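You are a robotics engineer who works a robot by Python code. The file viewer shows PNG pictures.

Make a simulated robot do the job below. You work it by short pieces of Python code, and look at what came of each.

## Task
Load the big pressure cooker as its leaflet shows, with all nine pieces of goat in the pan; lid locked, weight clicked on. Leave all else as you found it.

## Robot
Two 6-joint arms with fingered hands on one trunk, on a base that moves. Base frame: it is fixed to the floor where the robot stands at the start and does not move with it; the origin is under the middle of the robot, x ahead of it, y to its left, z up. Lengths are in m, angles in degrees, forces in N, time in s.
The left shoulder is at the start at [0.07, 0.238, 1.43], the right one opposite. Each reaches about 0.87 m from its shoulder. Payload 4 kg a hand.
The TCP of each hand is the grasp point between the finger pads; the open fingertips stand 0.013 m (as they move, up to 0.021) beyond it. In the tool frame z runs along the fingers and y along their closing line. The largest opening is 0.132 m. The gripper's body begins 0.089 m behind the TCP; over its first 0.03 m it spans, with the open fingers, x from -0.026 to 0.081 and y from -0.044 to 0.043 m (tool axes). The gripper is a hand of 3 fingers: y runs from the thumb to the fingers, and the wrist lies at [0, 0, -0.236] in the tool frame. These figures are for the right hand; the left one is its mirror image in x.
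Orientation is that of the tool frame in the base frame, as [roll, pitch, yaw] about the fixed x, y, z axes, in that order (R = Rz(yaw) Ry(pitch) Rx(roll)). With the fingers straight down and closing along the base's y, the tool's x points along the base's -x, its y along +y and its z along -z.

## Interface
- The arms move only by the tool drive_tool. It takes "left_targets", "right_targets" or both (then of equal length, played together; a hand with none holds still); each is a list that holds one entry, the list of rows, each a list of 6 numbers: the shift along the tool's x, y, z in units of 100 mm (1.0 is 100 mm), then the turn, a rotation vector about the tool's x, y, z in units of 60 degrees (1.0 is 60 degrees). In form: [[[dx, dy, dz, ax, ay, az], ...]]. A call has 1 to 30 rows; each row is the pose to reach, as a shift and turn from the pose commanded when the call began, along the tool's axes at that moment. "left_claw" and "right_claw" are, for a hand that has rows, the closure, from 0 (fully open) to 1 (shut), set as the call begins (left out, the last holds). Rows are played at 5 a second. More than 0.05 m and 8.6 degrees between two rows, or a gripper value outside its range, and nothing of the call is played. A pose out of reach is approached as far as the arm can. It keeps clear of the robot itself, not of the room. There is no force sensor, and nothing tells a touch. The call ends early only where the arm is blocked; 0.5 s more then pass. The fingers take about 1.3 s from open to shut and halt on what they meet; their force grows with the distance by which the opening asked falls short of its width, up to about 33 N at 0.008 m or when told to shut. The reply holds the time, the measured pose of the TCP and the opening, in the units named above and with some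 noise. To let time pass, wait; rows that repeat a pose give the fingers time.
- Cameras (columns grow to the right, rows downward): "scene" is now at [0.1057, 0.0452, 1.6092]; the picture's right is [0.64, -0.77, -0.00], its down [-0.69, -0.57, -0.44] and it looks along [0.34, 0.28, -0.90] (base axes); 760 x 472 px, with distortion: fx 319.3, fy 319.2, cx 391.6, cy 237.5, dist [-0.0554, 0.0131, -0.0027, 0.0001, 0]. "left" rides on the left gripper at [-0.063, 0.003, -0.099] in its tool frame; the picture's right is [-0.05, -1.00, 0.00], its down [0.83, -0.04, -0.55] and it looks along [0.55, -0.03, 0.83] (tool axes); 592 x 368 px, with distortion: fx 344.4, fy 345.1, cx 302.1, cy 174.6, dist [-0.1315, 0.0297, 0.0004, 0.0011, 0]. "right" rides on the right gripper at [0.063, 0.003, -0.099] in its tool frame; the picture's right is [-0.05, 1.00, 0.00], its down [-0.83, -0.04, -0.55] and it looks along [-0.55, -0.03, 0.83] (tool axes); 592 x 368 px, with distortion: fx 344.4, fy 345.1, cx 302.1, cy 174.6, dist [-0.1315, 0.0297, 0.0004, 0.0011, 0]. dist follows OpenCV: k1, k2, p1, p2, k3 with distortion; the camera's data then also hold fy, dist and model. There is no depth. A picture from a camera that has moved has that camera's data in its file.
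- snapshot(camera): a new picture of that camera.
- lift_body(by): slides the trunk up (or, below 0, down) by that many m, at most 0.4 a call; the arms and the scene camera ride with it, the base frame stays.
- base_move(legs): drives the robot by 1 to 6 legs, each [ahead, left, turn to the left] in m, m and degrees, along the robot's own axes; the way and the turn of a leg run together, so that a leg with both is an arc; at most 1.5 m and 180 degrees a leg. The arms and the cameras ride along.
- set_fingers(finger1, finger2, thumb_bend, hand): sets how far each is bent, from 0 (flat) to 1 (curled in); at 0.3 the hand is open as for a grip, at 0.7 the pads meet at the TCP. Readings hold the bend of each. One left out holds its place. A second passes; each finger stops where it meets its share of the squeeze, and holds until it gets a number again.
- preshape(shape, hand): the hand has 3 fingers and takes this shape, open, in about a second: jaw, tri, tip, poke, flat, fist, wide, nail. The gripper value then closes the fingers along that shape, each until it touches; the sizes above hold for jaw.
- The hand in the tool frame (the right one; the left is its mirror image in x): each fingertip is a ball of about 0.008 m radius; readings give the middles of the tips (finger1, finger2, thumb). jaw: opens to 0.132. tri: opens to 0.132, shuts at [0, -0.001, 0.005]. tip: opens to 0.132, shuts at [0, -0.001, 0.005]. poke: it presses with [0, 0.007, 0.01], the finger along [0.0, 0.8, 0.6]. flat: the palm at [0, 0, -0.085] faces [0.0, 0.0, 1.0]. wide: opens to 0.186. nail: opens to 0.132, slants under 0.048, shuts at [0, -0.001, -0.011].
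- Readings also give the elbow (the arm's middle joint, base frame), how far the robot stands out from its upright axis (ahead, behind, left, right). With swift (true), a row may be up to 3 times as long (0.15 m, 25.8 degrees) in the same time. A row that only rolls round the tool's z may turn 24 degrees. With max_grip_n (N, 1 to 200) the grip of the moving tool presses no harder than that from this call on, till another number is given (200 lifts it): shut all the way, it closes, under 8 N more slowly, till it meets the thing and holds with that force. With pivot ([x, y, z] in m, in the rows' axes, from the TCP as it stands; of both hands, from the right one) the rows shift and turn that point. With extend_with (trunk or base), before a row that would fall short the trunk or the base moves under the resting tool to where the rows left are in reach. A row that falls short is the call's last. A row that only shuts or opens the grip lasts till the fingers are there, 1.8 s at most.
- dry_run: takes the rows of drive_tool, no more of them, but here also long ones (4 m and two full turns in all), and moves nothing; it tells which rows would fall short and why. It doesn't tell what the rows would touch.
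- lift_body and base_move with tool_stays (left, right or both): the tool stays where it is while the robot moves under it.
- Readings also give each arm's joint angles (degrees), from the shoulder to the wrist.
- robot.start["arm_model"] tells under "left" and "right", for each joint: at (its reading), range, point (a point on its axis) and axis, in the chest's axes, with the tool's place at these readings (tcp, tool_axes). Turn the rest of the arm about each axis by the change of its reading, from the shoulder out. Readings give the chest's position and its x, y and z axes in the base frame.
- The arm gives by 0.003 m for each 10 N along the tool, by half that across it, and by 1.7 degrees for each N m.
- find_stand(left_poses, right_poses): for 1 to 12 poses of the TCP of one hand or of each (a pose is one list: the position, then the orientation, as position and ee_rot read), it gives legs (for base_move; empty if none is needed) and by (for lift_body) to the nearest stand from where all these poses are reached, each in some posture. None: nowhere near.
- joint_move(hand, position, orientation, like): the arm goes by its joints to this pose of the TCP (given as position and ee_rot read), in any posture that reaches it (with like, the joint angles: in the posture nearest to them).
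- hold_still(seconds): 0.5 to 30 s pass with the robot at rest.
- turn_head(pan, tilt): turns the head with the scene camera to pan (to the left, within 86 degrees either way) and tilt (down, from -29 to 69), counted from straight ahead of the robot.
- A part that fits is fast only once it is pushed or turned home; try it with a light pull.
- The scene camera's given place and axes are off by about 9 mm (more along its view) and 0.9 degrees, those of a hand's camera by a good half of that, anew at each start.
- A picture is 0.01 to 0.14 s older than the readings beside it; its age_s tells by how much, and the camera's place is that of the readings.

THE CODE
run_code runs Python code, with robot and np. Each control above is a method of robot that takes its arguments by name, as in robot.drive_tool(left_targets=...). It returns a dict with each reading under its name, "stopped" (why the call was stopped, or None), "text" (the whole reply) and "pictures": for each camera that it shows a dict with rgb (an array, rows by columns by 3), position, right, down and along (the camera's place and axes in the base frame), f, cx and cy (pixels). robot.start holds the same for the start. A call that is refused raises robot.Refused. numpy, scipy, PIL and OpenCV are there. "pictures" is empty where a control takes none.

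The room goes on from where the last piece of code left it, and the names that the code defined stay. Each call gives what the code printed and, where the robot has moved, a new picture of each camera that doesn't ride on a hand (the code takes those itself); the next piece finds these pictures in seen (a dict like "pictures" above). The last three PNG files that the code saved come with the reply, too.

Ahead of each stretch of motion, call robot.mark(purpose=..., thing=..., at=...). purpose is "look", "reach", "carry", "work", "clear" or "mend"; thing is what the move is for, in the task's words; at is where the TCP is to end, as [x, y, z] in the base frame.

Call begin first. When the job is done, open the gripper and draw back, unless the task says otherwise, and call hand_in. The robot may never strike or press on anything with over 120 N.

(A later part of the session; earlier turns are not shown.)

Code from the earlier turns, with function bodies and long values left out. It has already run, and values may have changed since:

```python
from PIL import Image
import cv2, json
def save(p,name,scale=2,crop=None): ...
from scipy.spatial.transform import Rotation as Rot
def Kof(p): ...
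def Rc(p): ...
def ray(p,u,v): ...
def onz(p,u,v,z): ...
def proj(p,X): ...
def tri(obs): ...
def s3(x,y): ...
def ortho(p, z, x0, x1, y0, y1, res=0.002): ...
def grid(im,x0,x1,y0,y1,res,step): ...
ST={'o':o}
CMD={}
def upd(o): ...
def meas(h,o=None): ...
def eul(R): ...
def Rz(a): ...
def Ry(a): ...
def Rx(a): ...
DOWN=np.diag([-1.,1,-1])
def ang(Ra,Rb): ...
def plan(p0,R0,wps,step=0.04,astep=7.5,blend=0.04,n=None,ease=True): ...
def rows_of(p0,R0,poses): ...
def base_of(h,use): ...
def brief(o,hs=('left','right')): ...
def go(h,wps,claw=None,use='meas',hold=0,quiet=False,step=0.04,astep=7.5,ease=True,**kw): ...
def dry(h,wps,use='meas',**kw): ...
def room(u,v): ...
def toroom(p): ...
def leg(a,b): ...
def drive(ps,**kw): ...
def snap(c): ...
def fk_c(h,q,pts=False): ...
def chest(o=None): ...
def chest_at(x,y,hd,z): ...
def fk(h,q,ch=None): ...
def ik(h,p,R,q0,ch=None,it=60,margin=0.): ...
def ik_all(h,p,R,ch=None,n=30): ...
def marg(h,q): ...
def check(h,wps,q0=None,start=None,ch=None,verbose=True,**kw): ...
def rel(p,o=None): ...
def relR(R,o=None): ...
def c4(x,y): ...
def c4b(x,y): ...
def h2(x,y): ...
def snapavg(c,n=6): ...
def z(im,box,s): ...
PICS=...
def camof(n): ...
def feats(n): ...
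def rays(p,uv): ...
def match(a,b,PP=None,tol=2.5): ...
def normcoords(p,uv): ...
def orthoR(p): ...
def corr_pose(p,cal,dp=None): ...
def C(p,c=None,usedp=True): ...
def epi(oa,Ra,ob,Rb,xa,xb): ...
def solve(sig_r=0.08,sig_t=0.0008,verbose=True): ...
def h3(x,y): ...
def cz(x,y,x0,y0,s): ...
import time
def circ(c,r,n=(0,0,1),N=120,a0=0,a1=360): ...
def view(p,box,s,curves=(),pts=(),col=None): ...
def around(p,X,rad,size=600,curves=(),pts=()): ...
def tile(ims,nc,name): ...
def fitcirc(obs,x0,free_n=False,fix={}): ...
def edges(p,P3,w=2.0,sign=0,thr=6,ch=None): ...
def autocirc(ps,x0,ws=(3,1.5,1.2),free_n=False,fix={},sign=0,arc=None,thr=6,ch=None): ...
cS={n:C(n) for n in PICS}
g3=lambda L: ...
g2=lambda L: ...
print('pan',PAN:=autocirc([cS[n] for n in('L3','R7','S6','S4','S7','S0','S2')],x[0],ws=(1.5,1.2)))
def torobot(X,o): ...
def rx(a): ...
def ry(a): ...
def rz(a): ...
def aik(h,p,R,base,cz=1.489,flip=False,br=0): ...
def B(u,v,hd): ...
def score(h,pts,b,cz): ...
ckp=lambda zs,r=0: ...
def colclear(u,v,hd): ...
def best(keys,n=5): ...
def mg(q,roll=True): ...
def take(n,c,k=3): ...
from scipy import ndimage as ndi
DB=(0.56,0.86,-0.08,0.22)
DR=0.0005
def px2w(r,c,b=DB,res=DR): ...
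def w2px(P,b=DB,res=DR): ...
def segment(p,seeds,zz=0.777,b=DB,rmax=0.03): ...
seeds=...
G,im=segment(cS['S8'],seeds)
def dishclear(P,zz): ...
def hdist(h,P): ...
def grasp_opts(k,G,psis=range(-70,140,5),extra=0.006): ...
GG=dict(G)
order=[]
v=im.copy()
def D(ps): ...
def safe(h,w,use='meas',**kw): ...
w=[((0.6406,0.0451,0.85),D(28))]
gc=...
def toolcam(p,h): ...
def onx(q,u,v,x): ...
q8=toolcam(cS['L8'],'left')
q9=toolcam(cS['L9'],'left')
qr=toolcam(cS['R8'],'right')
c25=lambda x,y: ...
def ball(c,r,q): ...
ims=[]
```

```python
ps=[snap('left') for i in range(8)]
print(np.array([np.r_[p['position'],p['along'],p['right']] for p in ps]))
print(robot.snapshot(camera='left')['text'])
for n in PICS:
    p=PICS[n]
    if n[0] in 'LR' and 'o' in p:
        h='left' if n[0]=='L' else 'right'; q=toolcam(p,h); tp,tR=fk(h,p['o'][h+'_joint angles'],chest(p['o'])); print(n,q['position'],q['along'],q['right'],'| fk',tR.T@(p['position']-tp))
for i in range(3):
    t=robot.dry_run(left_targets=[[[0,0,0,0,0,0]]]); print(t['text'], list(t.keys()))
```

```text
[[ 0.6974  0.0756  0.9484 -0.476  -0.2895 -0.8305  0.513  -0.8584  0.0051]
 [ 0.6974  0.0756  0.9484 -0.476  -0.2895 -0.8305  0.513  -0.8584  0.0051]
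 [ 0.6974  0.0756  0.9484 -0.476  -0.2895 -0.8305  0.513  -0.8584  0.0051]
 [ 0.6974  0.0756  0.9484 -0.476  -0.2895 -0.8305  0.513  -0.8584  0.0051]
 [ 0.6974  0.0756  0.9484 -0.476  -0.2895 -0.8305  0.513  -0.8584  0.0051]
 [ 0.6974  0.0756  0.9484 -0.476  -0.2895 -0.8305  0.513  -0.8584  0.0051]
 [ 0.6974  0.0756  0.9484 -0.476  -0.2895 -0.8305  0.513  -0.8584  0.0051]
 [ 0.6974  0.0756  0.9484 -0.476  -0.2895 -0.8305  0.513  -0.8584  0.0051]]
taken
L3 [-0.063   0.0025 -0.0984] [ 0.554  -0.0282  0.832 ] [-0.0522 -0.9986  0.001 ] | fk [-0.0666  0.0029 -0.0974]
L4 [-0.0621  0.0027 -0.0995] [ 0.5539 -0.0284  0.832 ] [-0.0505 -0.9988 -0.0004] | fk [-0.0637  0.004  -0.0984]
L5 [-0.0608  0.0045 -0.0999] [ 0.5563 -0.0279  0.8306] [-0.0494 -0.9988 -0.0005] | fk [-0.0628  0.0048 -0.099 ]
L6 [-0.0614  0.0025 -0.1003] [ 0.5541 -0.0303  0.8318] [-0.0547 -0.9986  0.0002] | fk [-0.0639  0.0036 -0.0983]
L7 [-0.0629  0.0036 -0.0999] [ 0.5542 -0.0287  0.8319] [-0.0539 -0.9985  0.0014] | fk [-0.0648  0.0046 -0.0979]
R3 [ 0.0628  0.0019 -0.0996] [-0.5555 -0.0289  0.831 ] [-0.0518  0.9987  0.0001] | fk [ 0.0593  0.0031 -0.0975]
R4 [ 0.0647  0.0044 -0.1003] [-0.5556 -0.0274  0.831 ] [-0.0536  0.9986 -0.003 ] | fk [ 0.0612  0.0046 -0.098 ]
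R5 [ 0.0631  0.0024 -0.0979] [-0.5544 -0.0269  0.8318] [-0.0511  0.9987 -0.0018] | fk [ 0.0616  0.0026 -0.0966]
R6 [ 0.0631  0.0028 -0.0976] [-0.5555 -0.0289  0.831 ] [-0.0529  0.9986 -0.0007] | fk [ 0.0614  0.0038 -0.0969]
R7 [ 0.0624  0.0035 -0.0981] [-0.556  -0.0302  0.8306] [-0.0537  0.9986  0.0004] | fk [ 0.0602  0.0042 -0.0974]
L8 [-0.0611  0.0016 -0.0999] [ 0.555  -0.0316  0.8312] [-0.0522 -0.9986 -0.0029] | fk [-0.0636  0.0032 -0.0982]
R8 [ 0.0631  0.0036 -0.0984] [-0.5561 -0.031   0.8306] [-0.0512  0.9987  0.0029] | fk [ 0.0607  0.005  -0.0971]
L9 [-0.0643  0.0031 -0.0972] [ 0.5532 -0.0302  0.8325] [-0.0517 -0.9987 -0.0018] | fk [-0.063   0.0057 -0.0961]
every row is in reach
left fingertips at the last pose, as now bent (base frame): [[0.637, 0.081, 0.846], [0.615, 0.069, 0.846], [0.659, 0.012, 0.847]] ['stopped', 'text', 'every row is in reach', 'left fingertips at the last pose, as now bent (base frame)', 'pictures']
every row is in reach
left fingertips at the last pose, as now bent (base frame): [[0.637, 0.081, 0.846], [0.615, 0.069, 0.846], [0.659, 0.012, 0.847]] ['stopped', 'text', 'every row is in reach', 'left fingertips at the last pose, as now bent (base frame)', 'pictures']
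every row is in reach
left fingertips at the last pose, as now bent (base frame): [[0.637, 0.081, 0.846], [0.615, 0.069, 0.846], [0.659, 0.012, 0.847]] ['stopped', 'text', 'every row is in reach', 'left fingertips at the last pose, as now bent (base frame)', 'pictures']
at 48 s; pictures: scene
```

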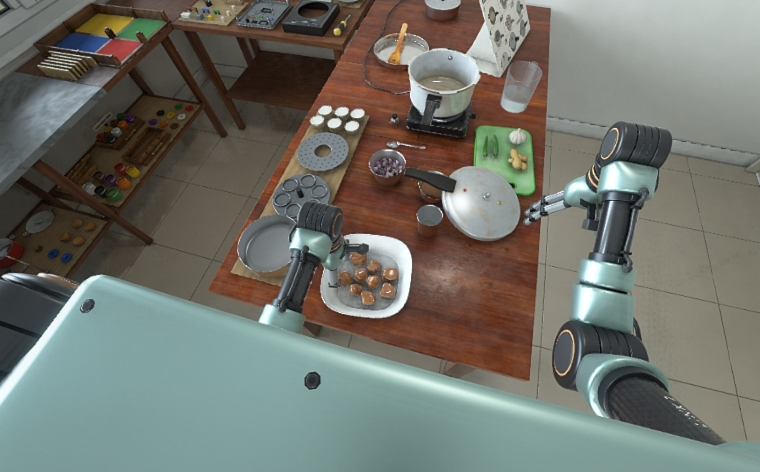

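```python
MOUNT={}
for h,sg in(('left',-1),('right',1)):
    al=np.array([-sg*0.5551,-0.0291,0.8313]); rt=np.array([-0.0523,sg*0.9986,0.0]); al/=np.linalg.norm(al); rt-=al*(al@rt); rt/=np.linalg.norm(rt)
    MOUNT[h]=(np.array([sg*0.063,0.003,-0.099]),np.stack([rt,np.cross(al,rt),al],1))
def tool_from_pic(p,h):
    t,Rm=MOUNT[h]; R=orthoR(p)@Rm.T; return np.array(p['position'])-R@t,R
def tpose(h): return tool_from_pic(robot.snapshot(camera=h)['pictures'][h],h)
def base_of(h,use): return CMD[h] if (use=='cmd' and h in CMD) else tpose(h)
def toolcam(p,h):
    """raw picture p -> calibrated camera in the tool frame"""
    q=dict(p); t,Rm=MOUNT[h]; q['position']=t; q['right'],q['down'],q['along']=Rm.T; return C(q,h[0].upper())
p,R=tpose('left'); print(p,eul(R))
q8=toolcam(PICS['L8'],'left'); q9=toolcam(PICS['L9'],'left'); qr=toolcam(PICS['R8'],'right')
print('0.59: f DIP',onx(q9,*c25(325,302),-0.0215),'f PIP',onx(q9,*c25(100,468),-0.023),'f tip',onx(q9,*c25(484,303),-0.012),'f2 tip',onx(q9,*c25(503,440),0.012))
print('      t DIP',onx(q9,*c25(1087,428),-0.0095),'t PIP',onx(q9,*c25(1332,607),-0.011),'t tip',onx(q9,*c25(978,395),0))
print('open: f DIP',onx(q8,*h2(105,256),-0.0215),'f PIP',onx(q8,*h2(25,385),-0.023),'f tip',onx(q8,*h2(170,238),-0.012))
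print('      t DIP',onx(q8,*h2(1043,350),-0.0095),'t PIP',onx(q8,*h2(1078,487),-0.011),'t tip',onx(q8,*h2(986,328),0))
print('open R: f DIP',onx(qr,*h2(1085,265),0.0215),'f PIP',onx(qr,*h2(1160,397),0.023),'f tip',onx(qr,*h2(1020,250),0.012))
print('      t DIP',onx(qr,*h2(166,368),0.0095),'t PIP',onx(qr,*h2(130,502),0.011),'t tip',onx(qr,*h2(220,343),0))
ims=[]
for q,h in((q8,'left'),(q9,'left'),(qr,'right')):
    ims.append(view(q,np.array([0,60,592,300]),2.6,[ball(t,0.008,q) for t in q['o'][h+'_fingertips']]))
Image.fromarray(np.vstack(ims)).save('a.png')
```

```text
[0.6432 0.043  0.8495] [-179.7034   -0.0699 -152.1339]
0.59: f DIP [-0.0215  0.0461 -0.0127] f PIP [-0.023   0.0508 -0.0462] f tip [-0.012   0.0345  0.0077] f2 tip [0.012  0.0349 0.0098]
      t DIP [-0.0095 -0.0424 -0.013 ] t PIP [-0.011  -0.0562 -0.0441] t tip [ 0.     -0.0357  0.0094]
open: f DIP [-0.0215  0.0663 -0.0182] f PIP [-0.023   0.0556 -0.0484] f tip [-0.012   0.0733  0.0069]
      t DIP [-0.0095 -0.0715 -0.0128] t PIP [-0.011  -0.0578 -0.0443] t tip [ 0.     -0.0758  0.0088]
open R: f DIP [ 0.0215  0.0676 -0.017 ] f PIP [ 0.023   0.0562 -0.0482] f tip [0.012  0.0734 0.0073]
      t DIP [ 0.0095 -0.0689 -0.0139] t PIP [ 0.011  -0.0558 -0.0446] t tip [ 0.     -0.0741  0.0085]
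at 48 s; pictures: a.png
```

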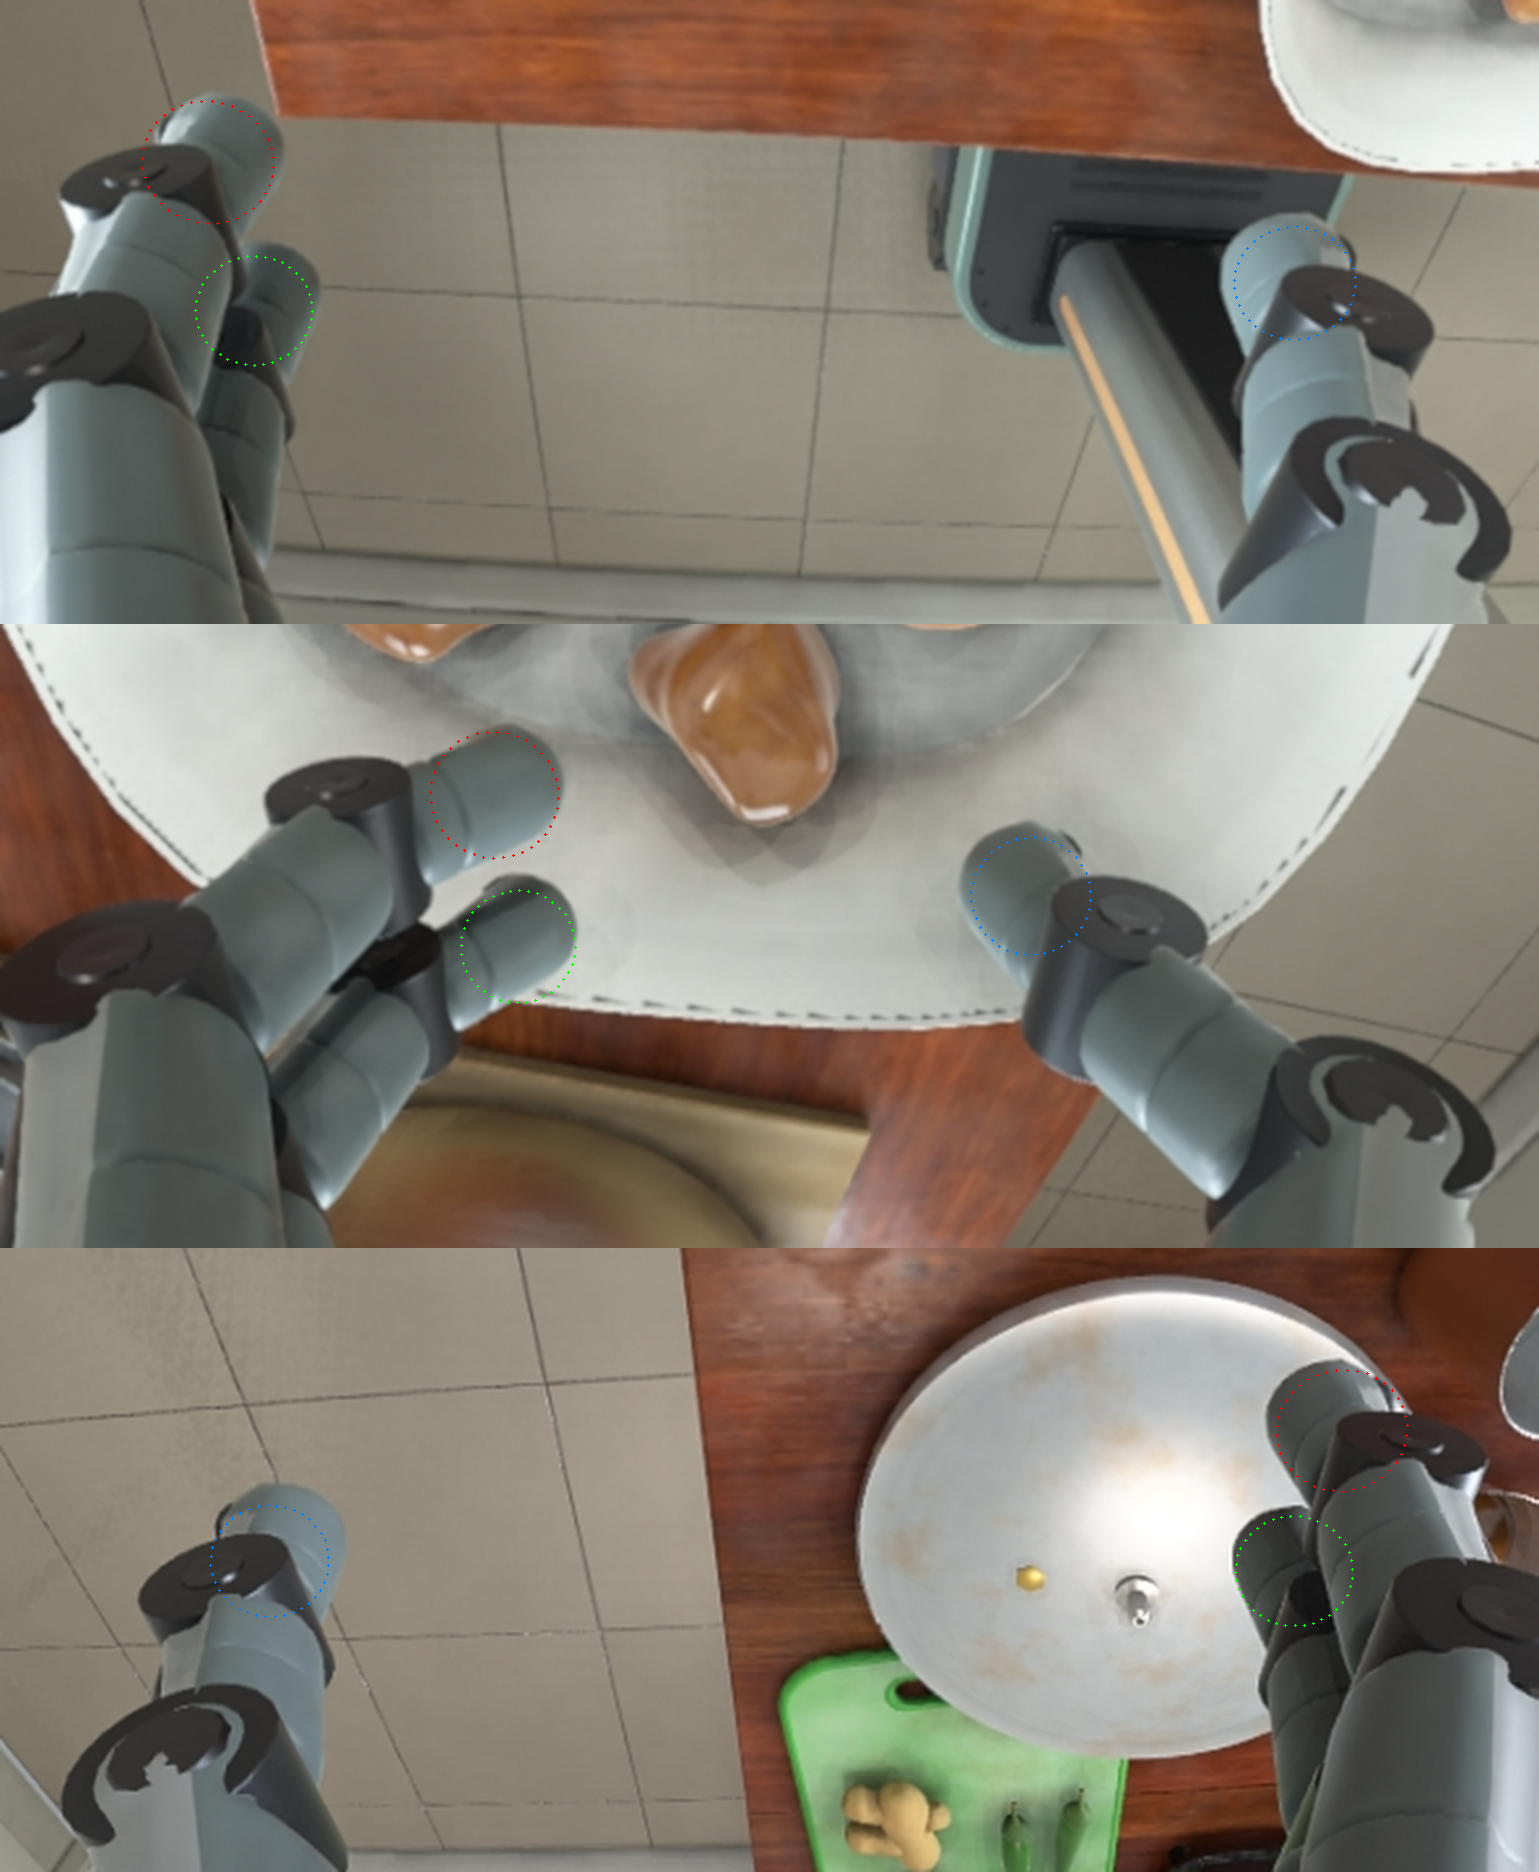

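```python
def claw_for(gap): return float(np.clip(1-gap/0.1315,0,1))
def grip(h,claw,n=None,rows=1,use='cmd'):
    kw={} if n is None else dict(max_grip_n=n)
    o=upd(robot.drive_tool(**{h+'_targets':[[[0,0,0,0,0,0]]*rows],h+'_claw':float(claw)},**kw)); print(' grip: t',o['time_s'],'gap',o[h+'_finger_gap'],'tips',o[h+'_fingertips'],o['stopped'] or ''); return o
c=np.array([0.6410,0.0448])
go('left',[((*c,0.81),D(31)),((*c,0.778),D(31),0.025)])
take('L10','left',1)
grip('left',1,10)
take('L11','left',1)
robot.mark(purpose='carry',thing='piece of goat',at=[0.36,0.013,0.785])
go('left',[((*c,0.86),D(31))],use='cmd')
take('L12','left',1)
print(tpose('left')[0])
tile([z(PICS[n]['rgb'],(0,0,592,368),1.5) for n in('L10','L11','L12')],2,'a.png')
```

```text
t 48.8 stopped None base [0.9883, -0.2585, 107.2] chestz 1.4098
  left [0.6391, 0.0476, 0.7811] [179.5, 0.2, -148.9] gap 0.0537 q [-3.6, 0.6, 0.0, 86.5, 0.6, -82.2, 14.1]
 grip: t 50.1 gap 0.0244 tips [[-0.0117, 0.0219, 0.0059], [0.0125, 0.0218, 0.006], [0.0002, -0.023, 0.004]] 
t 51.4 stopped None base [0.9883, -0.2585, 107.2] chestz 1.4095
  left [0.6403, 0.046, 0.8629] [179.6, 0.2, -148.8] gap 0.017 q [-5.2, 0.8, 0.0, 102.8, 0.9, -97.1, 14.4]
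[0.6404 0.0442 0.863 ]
at 51 s; pictures: scene, a.png
```

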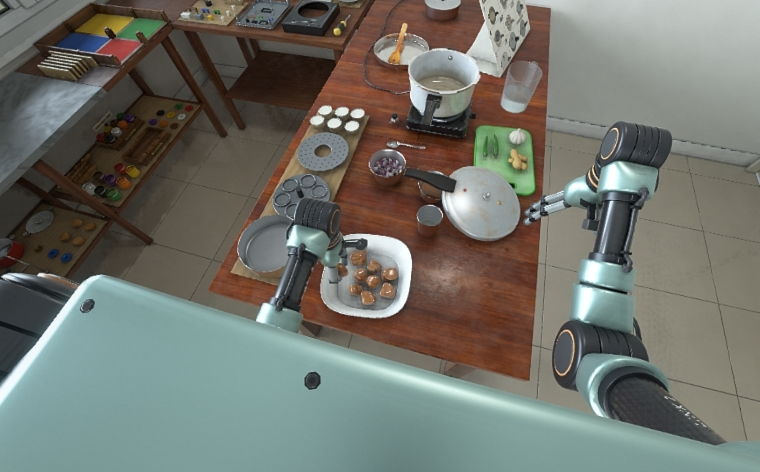

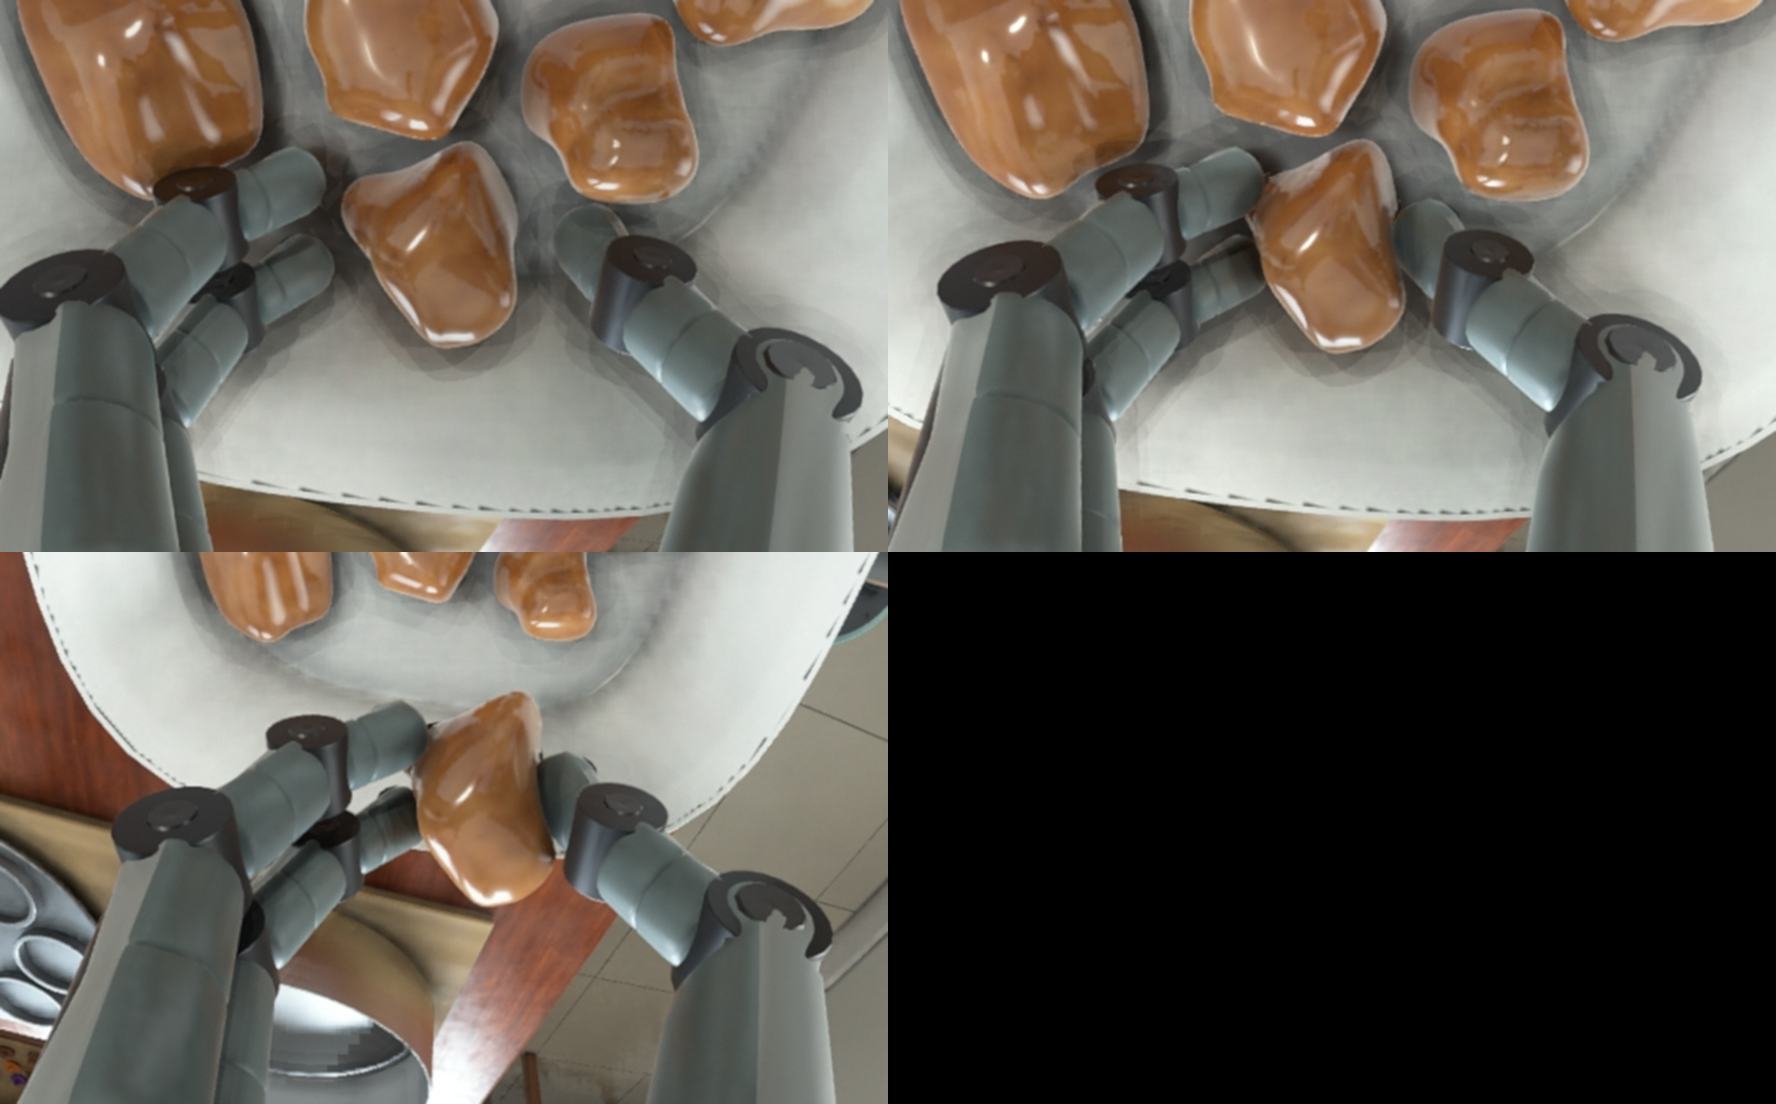

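```python
for n in('L8','L9','L10','L11','L12'):
    p,R=tool_from_pic(PICS[n],'left'); print(n,p,eul(R))
PC=np.array([0.4108,0.013])
def slot(th,ps,r=0.061,tilt=18,zz=0.788):
    e=np.array([np.cos(np.radians(th)),np.sin(np.radians(th)),0]); ax=np.cross([0,0,-1.],e)
    return np.r_[PC+r*e[:2],zz], Rot.from_rotvec(ax*np.radians(tilt)).as_matrix()@D(ps)
def carry_path(c,ps,sp,sR,zc=0.865):
    up=sp-sR[:,2]*((zc-0.01-sp[2])/-sR[2,2])
    return [((*c,zc-0.012),D(ps)),(((c[0]+up[0])/2,(c[1]+up[1])/2,zc+0.01),Rot.from_matrix([D(ps),sR]).mean().as_matrix()),(up,sR),(sp,sR,0.028)]
sp,sR=slot(231,51); print(sp,sR[:,2])
w=carry_path(c,31,sp,sR)[1:]
if safe('left',w,'cmd'):
    go('left',w,use='cmd',claw=1,max_grip_n=5)
    print(tpose('left')[0]-sp, ang(tpose('left')[1],sR))
    take('L13','left',1); 
    robot.mark(purpose='clear',thing='piece of goat',at=list(map(float,sp)))
    grip('left',claw_for(0.044))
    take('L14','left',1)
    tile([z(PICS[n]['rgb'],(0,0,592,368),1.5) for n in('L13','L14')],2,'a.png')
```

```text
L8 [ 0.4804 -0.0616  0.9737] [-179.7294   -0.1976  -73.006 ]
L9 [0.6432 0.043  0.8495] [-179.7034   -0.0699 -152.1339]
L10 [0.6408 0.0462 0.7815] [ 179.5143    0.2763 -148.903 ]
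L11 [0.6412 0.0457 0.7801] [ 179.6717    0.3174 -148.7715]
L12 [0.6404 0.0442 0.863 ] [ 179.5121    0.2318 -148.7442]
[ 0.3724 -0.0344  0.788 ] [-0.1945 -0.2402 -0.9511]
rows 11 worst 0.0000 margin 15.2 maxjump 6.6 q_end [ 11.  26.   0.  59.  10. -79.  24.]
t 54.1 stopped None base [0.9883, -0.2585, 107.2] chestz 1.4088
  left [0.3718, -0.0339, 0.7913] [179.4, -17.6, -128.7] gap 0.0181 q [9.2, 26.5, 0.0, 61.5, 10.5, -80.0, 25.3]
[0.0005 0.0002 0.0042] 0.7000026054705928
 grip: t 55.4 gap 0.0479 tips [[-0.0114, 0.0362, 0.0052], [0.0118, 0.0306, 0.0045], [0.0002, -0.032, 0.0035]]
at 55 s; pictures: scene, a.png
```

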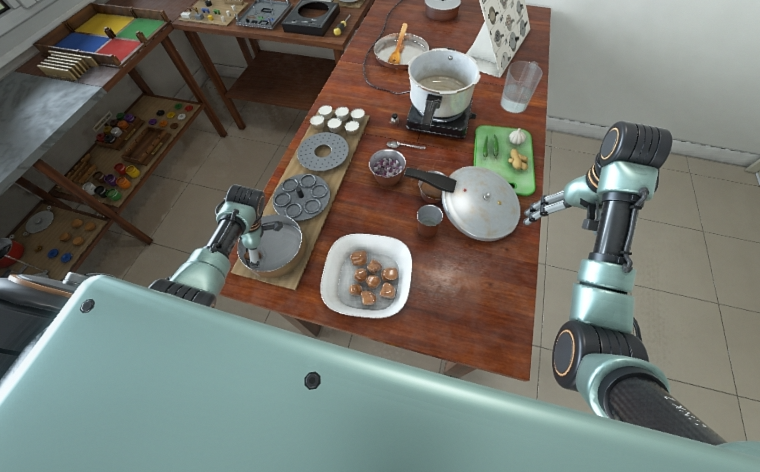

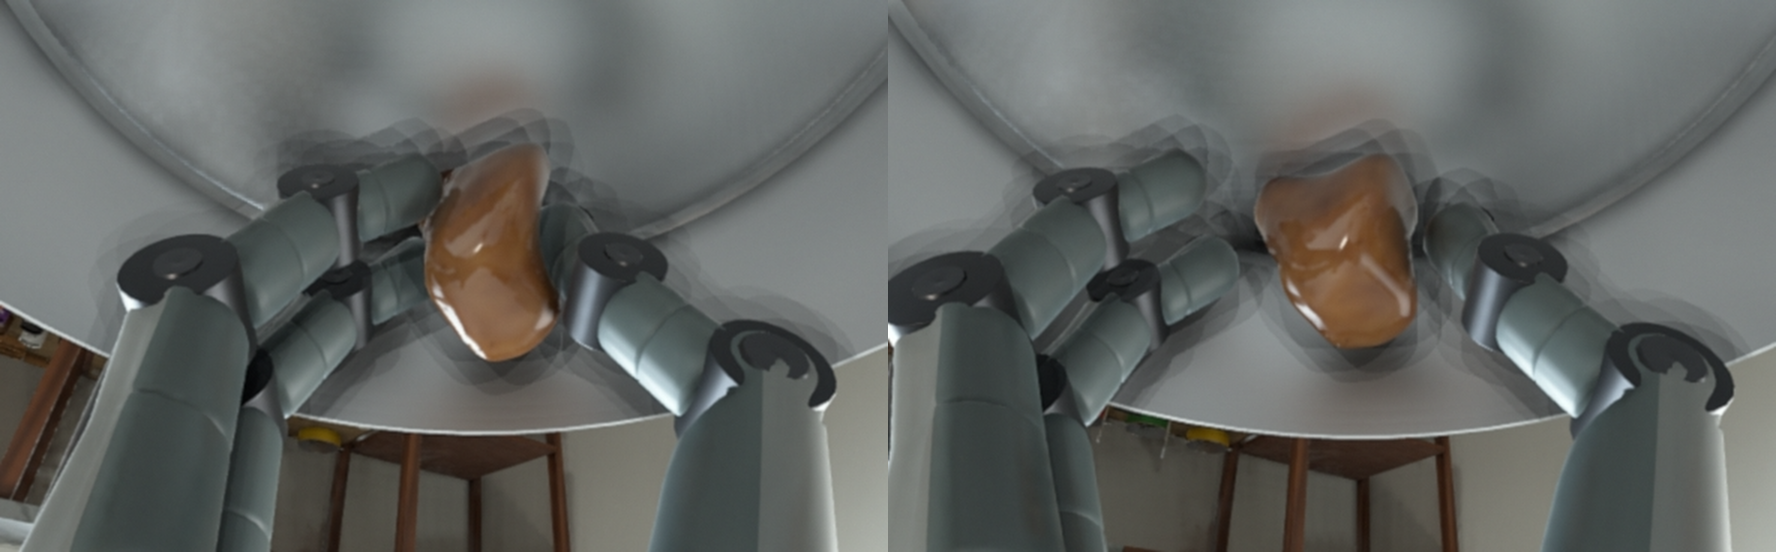

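```python
def cmdpose(h):
    key=h+' fingertips at the last pose, as now bent (base frame)'; out=[]
    for d in [(7.131,0,0),(-7.131,0,0),(0,7.377,0),(0,-7.377,0),(0,0,6.713),(0,0,-6.713)]:
        t=robot.dry_run(**{h+'_targets':[[[*d,0,0,0]]]}); out.append(np.array(t[key],float).mean(0))
    out=np.array(out); M=np.stack([(out[0]-out[1])/1.4262,(out[2]-out[3])/1.4754,(out[4]-out[5])/1.3426],1); R=Rot.from_matrix(M).as_matrix()
    return out.mean(0)-R@np.mean(ST['o'][h+'_fingertips'],0),R
t0=time.time(); cp,cR=cmdpose('left'); print(time.time()-t0,cp,eul(cR)); p,R=tpose('left'); print(p,eul(R)); print(CMD['left'][0],eul(CMD['left'][1]))
```

```text
6.404366970062256 [ 0.3721 -0.0337  0.7896] [ 179.6092  -17.7858 -128.7569]
[ 0.3732 -0.0344  0.7903] [ 179.4478  -17.529  -128.8307]
[ 0.3724 -0.0344  0.788 ] [-180.  -18. -129.]
at 55 s; pictures: scene
```

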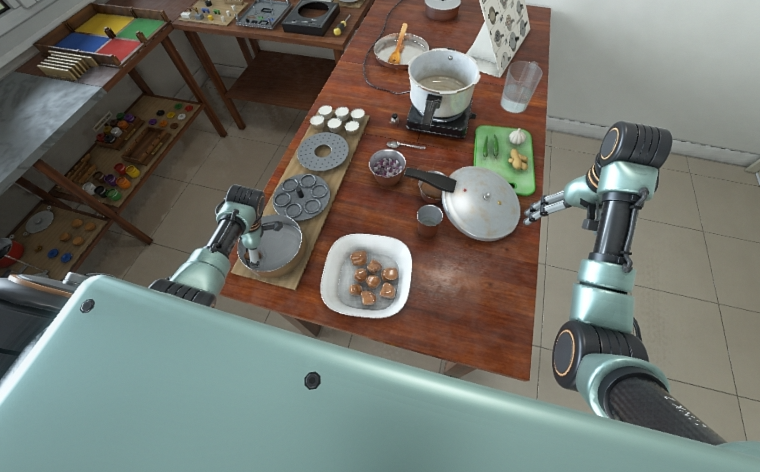

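```python
CMD['left']=(cp,cR)
def go(h,wps,claw=None,use='cmd',hold=0,pre=0,quiet=False,step=0.04,astep=7.5,ease=True,**kw):
    if h not in CMD: CMD[h]=cmdpose(h)
    p0,R0=CMD[h]
    poses=[(p0,R0)]*pre+plan(p0,R0,wps,step,astep,ease=ease)
    poses=poses+[poses[-1]]*hold
    while poses:
        ch,poses=poses[:30],poses[30:]
        a={h+'_targets':[rows_of(p0,R0,ch)]}
        if claw is not None: a[h+'_claw']=float(claw)
        o=upd(robot.drive_tool(**a,**kw))
        p0,R0=ch[-1]; CMD[h]=(p0,R0)
        if o['stopped']:
            CMD.pop(h); print(o['text']); raise RuntimeError('stopped: '+str(o['stopped']))
    if not quiet:
        p,R=tpose(h); print(h,'t',o['time_s'],'at',p,'err mm',((p-p0)*1000).round(1),'rot err',np.degrees(Rot.from_matrix(R@R0.T).as_rotvec()).round(2),'gap',o[h+'_finger_gap'],'q',o[h+'_joint angles'],'chest',o['chest position'][2])
    return o
def safe(h,w,use='cmd',**kw):
    if h not in CMD: CMD[h]=cmdpose(h)
    ok,q,mm=check(h,w,**kw); p0,R0=CMD[h]; ps=plan(p0,R0,w,**{k:v for k,v in kw.items() if k in('step','astep')})
    if len(ps)>30: ps=ps[1::2]+[ps[-1]]
    t=robot.dry_run(**{h+'_targets':[rows_of(p0,R0,ps[:30])]})['text'].split('\n')[0]
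    good='every row' in t
    if not good: print('DRY:',t)
    return good
def back_path(c,ps,zend,zc=0.855):
    sp,sR=CMD['left']; up=sp-sR[:,2]*((zc-0.01-sp[2])/-sR[2,2])
    w=[(up,sR),(((c[0]+up[0])/2,(c[1]+up[1])/2,zc+0.01),Rot.from_matrix([D(ps),sR]).mean().as_matrix()),((*c,max(zc-0.012,zend)),D(ps))]
    if zend<zc-0.012: w.append(((*c,zend),D(ps),0.028))
    return w
c=np.array([0.6401,0.118]); w=back_path(c,-28,0.845)
if safe('left',w):
    robot.mark(purpose='reach',thing='piece of goat',at=[*map(float,c),0.779])
    go('left',w,astep=8.4)
    take('L15','left',1); take('S10','scene',3)
    p,R=tpose('left'); tips=[np.r_[c,0.774]+D(-28)@np.array(t) for t in[(0.012,0.037,0),(-0.012,0.037,0),(0,-0.037,0)]]
    Image.fromarray(view(cS['L15'],np.array([0,0,592,368]),2.5,gc+[circ(t,0.008,N=24) for t in tips])).save('a.png')
    Image.fromarray(around(cS['S10'],[*PC,0.78],0.13,700,[circ(PAN[0][:3],PAN[0][3])])).save('b.png')
```

```text
rows 14 worst 0.0000 margin 18.7 maxjump 7.0 q_end [  8.  -3.   0.  85.  -3. -93. -45.]
left t 58.4 at [0.6411 0.1182 0.8461] err mm [1.  0.2 1.1] rot err [-0.11  0.11 -0.13] gap 0.0444 q [7.7, -2.9, 0.0, 85.4, -3.0, -93.0, -44.9] chest 1.4088
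at 58 s; pictures: scene, a.png, b.png
```

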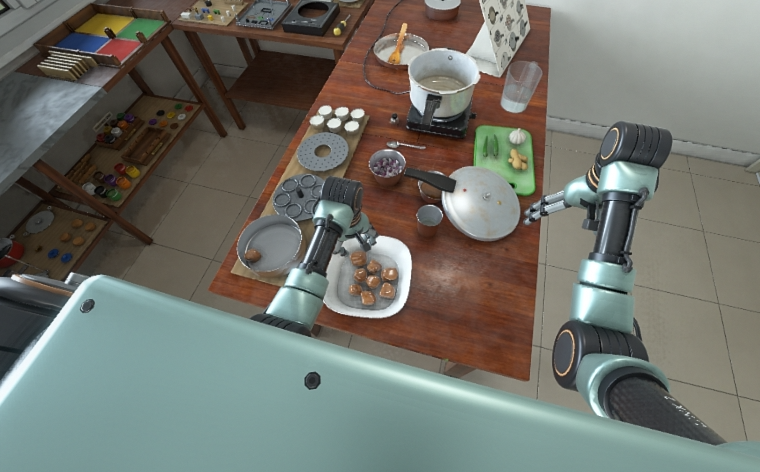

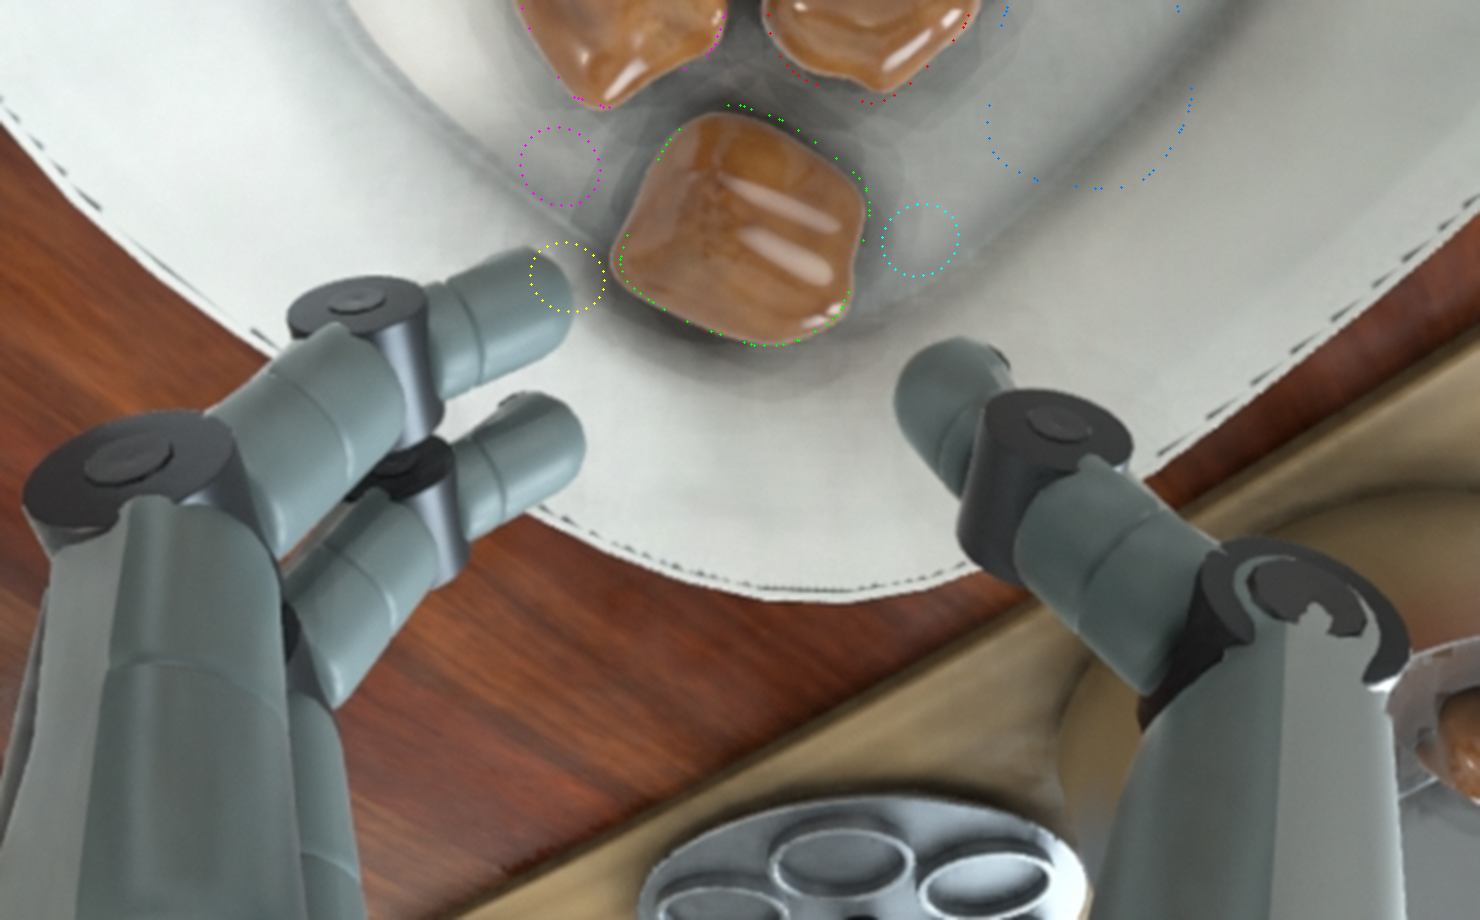

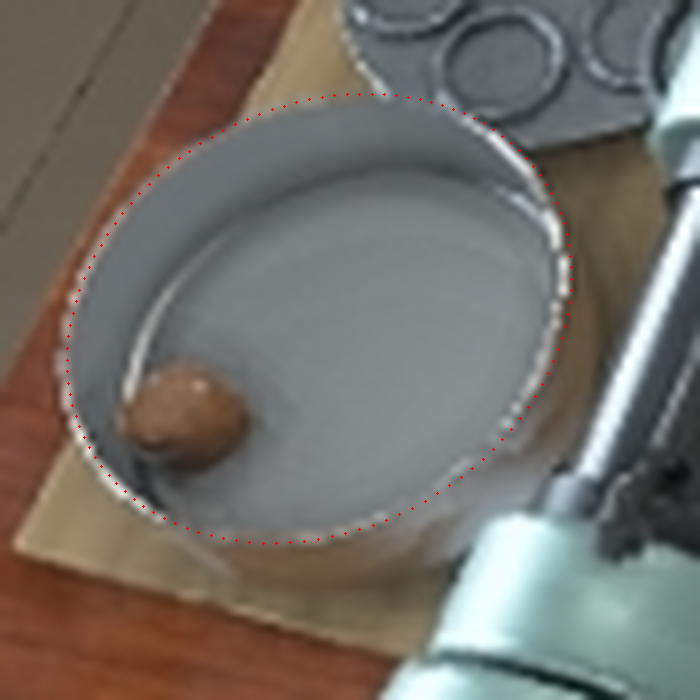

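```python
def fitpan(n):
    r=autocirc([cS[n]],(*PC,0.8201,0.0922),ws=(1.8,1.2),fix=dict(z=0.8201,r=0.0922)); return r
print(fitpan('S8'),fitpan('S10'))
PC=PC+(fitpan('S10')[0][:2]-fitpan('S8')[0][:2]); print(PC)
def carry_piece(c,ps,th,ps2,r=0.057,tilt=18,zz=0.788,open_to=0.046,name=None):
    o=grip('left',1,5)
    if o['left_finger_gap']<0.008: raise RuntimeError('empty grip')
    sp,sR=slot(th,ps2,r,tilt,zz); w=carry_path(c,ps,sp,sR)
    if not safe('left',w,astep=8.4): raise RuntimeError('path')
    robot.mark(purpose='carry',thing='piece of goat',at=list(map(float,sp)))
    o=go('left',w,astep=8.4)
    if o['left_finger_gap']<0.006: raise RuntimeError('lost')
    if name: take(name,'left',1)
c=np.array([0.6405,0.119])
go('left',[((*c,0.815),D(-36)),((*c,0.779),D(-36),0.025)],claw=claw_for(0.059))
take('L16','left',1)
carry_piece(c,-36,129,-51,r=0.054,name='L17')
tile([z(PICS[n]['rgb'],(0,0,592,368),1.5) for n in('L16','L17')],2,'a.png')
```

```text
(array([0.4113, 0.0117, 0.8201, 0.0922]), 0.17, 97) (array([0.4093, 0.012 , 0.8201, 0.0922]), 0.26, 104)
[0.4088 0.0133]
left t 59.9 at [0.6422 0.1188 0.7805] err mm [ 1.7 -0.2  1.5] rot err [ 0.05 -0.31 -0.03] gap 0.058 q [9.7, -2.3, 0.0, 70.9, -2.0, -80.5, -52.3] chest 1.4077
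 grip: t 61.2 gap 0.0284 tips [[-0.0126, 0.0231, 0.0058], [0.0126, 0.0261, 0.0071], [0.0005, -0.0247, 0.0045]] 
rows 13 worst 0.0000 margin 20.6 maxjump 7.4 q_end [  5.  28.   0.  65.  26. -55. -79.]
left t 64.3 at [0.3764 0.0543 0.7899] err mm [ 1.5 -0.9  1.9] rot err [0.09 0.23 0.12] gap 0.0251 q [4.4, 28.3, 0.0, 66.0, 25.4, -55.4, -77.6] chest 1.4093
at 64 s; pictures: scene, a.png
```

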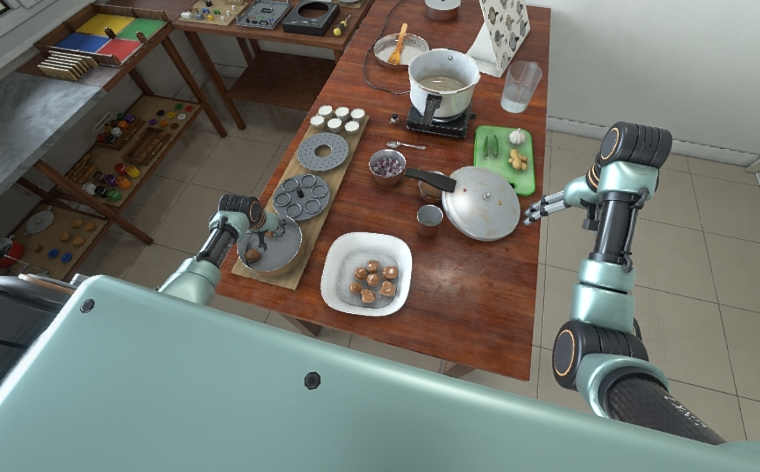

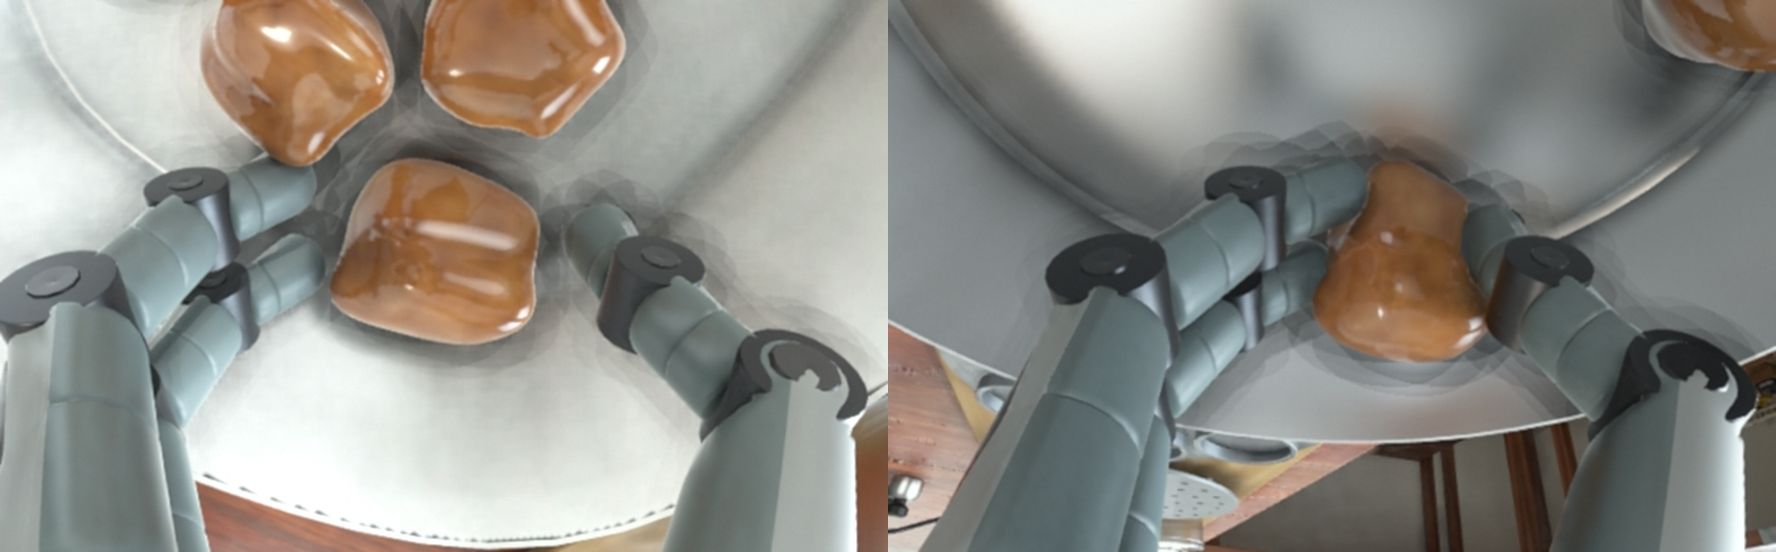

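```python
def reseg(keys,name):
    global G
    p=take(name,'scene',3); sd={k:G[k]['c'] for k in keys}
    for it in range(2):
        Gn,im=segment(p,sd); sd={k:Gn[k]['c'] for k in keys}
    sh=np.array([Gn[k]['c']-G[k]['c'] for k in keys]); print('shift mm',(sh*1000).round(1).tolist()); G=Gn
    v=im.copy()
    for k in G: cv2.polylines(v,[w2px(G[k]['hull']).astype(np.int32)],True,(0,255,0),1); cv2.putText(v,str(k),tuple(w2px(G[k]['c'])[0].astype(int)),0,0.6,(0,0,255),2)
    return v,np.median(sh,0)
v,sh=reseg([1,2,3,4,5,6,7],'S11'); DSH=sh.copy()
def dishclear(P,zz):
    d=toroom(P-DSH)-np.array([0.691,-0.122]); n=3.6; rr=(abs(d[0])**n+abs(d[1])**n)**(1/n)
    return np.interp(zz,[0.76,0.768,0.812],[0.078,0.087,0.113])-rr
for k in G: print(k,[(x[1],round(x[3],3),round(x[4],4),round(x[5],4)) for x in grasp_opts(k,G,range(-60,110,5),0.005)[:3]])
Image.fromarray(np.hstack([v,ortho(cS['S8'],0.777,*DB,DR)])).save('a.png')
```

```text
shift mm [[-2.4, 4.0], [-2.3, 3.9], [-2.5, 3.7], [-2.6, 4.5], [-2.4, -3.2], [-2.0, 4.2], [-1.3, 4.5]]
1 [(-20, np.float64(0.043), -0.0065, np.float64(-0.0082)), (-25, np.float64(0.043), -0.0081, np.float64(-0.0095)), (-15, np.float64(0.043), -0.0084, np.float64(-0.0066))]
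2 [(55, np.float64(0.04), -0.0027, np.float64(0.0078)), (60, np.float64(0.041), -0.0036, np.float64(0.0052)), (50, np.float64(0.039), -0.0052, np.float64(0.0105))]
3 [(-40, np.float64(0.038), -0.0037, np.float64(0.0088)), (-35, np.float64(0.039), -0.0052, np.float64(0.006)), (-45, np.float64(0.038), -0.0063, np.float64(0.0114))]
4 [(-35, np.float64(0.038), -0.0101, np.float64(0.034)), (-30, np.float64(0.037), -0.0122, np.float64(0.0352)), (35, np.float64(0.038), -0.0121, np.float64(0.0422))]
5 [(70, np.float64(0.041), -0.0048, np.float64(0.0214)), (75, np.float64(0.041), -0.005, np.float64(0.0232)), (80, np.float64(0.04), -0.0069, np.float64(0.0252))]
6 [(-35, np.float64(0.036), -0.0062, np.float64(0.0137)), (-40, np.float64(0.037), -0.0068, np.float64(0.0147)), (-30, np.float64(0.035), -0.0086, np.float64(0.0128))]
7 [(50, np.float64(0.04), 0.0, np.float64(0.0297)), (55, np.float64(0.041), -0.0018, np.float64(0.028)), (45, np.float64(0.04), -0.0028, np.float64(0.0315))]
at 64 s; pictures: a.png
```

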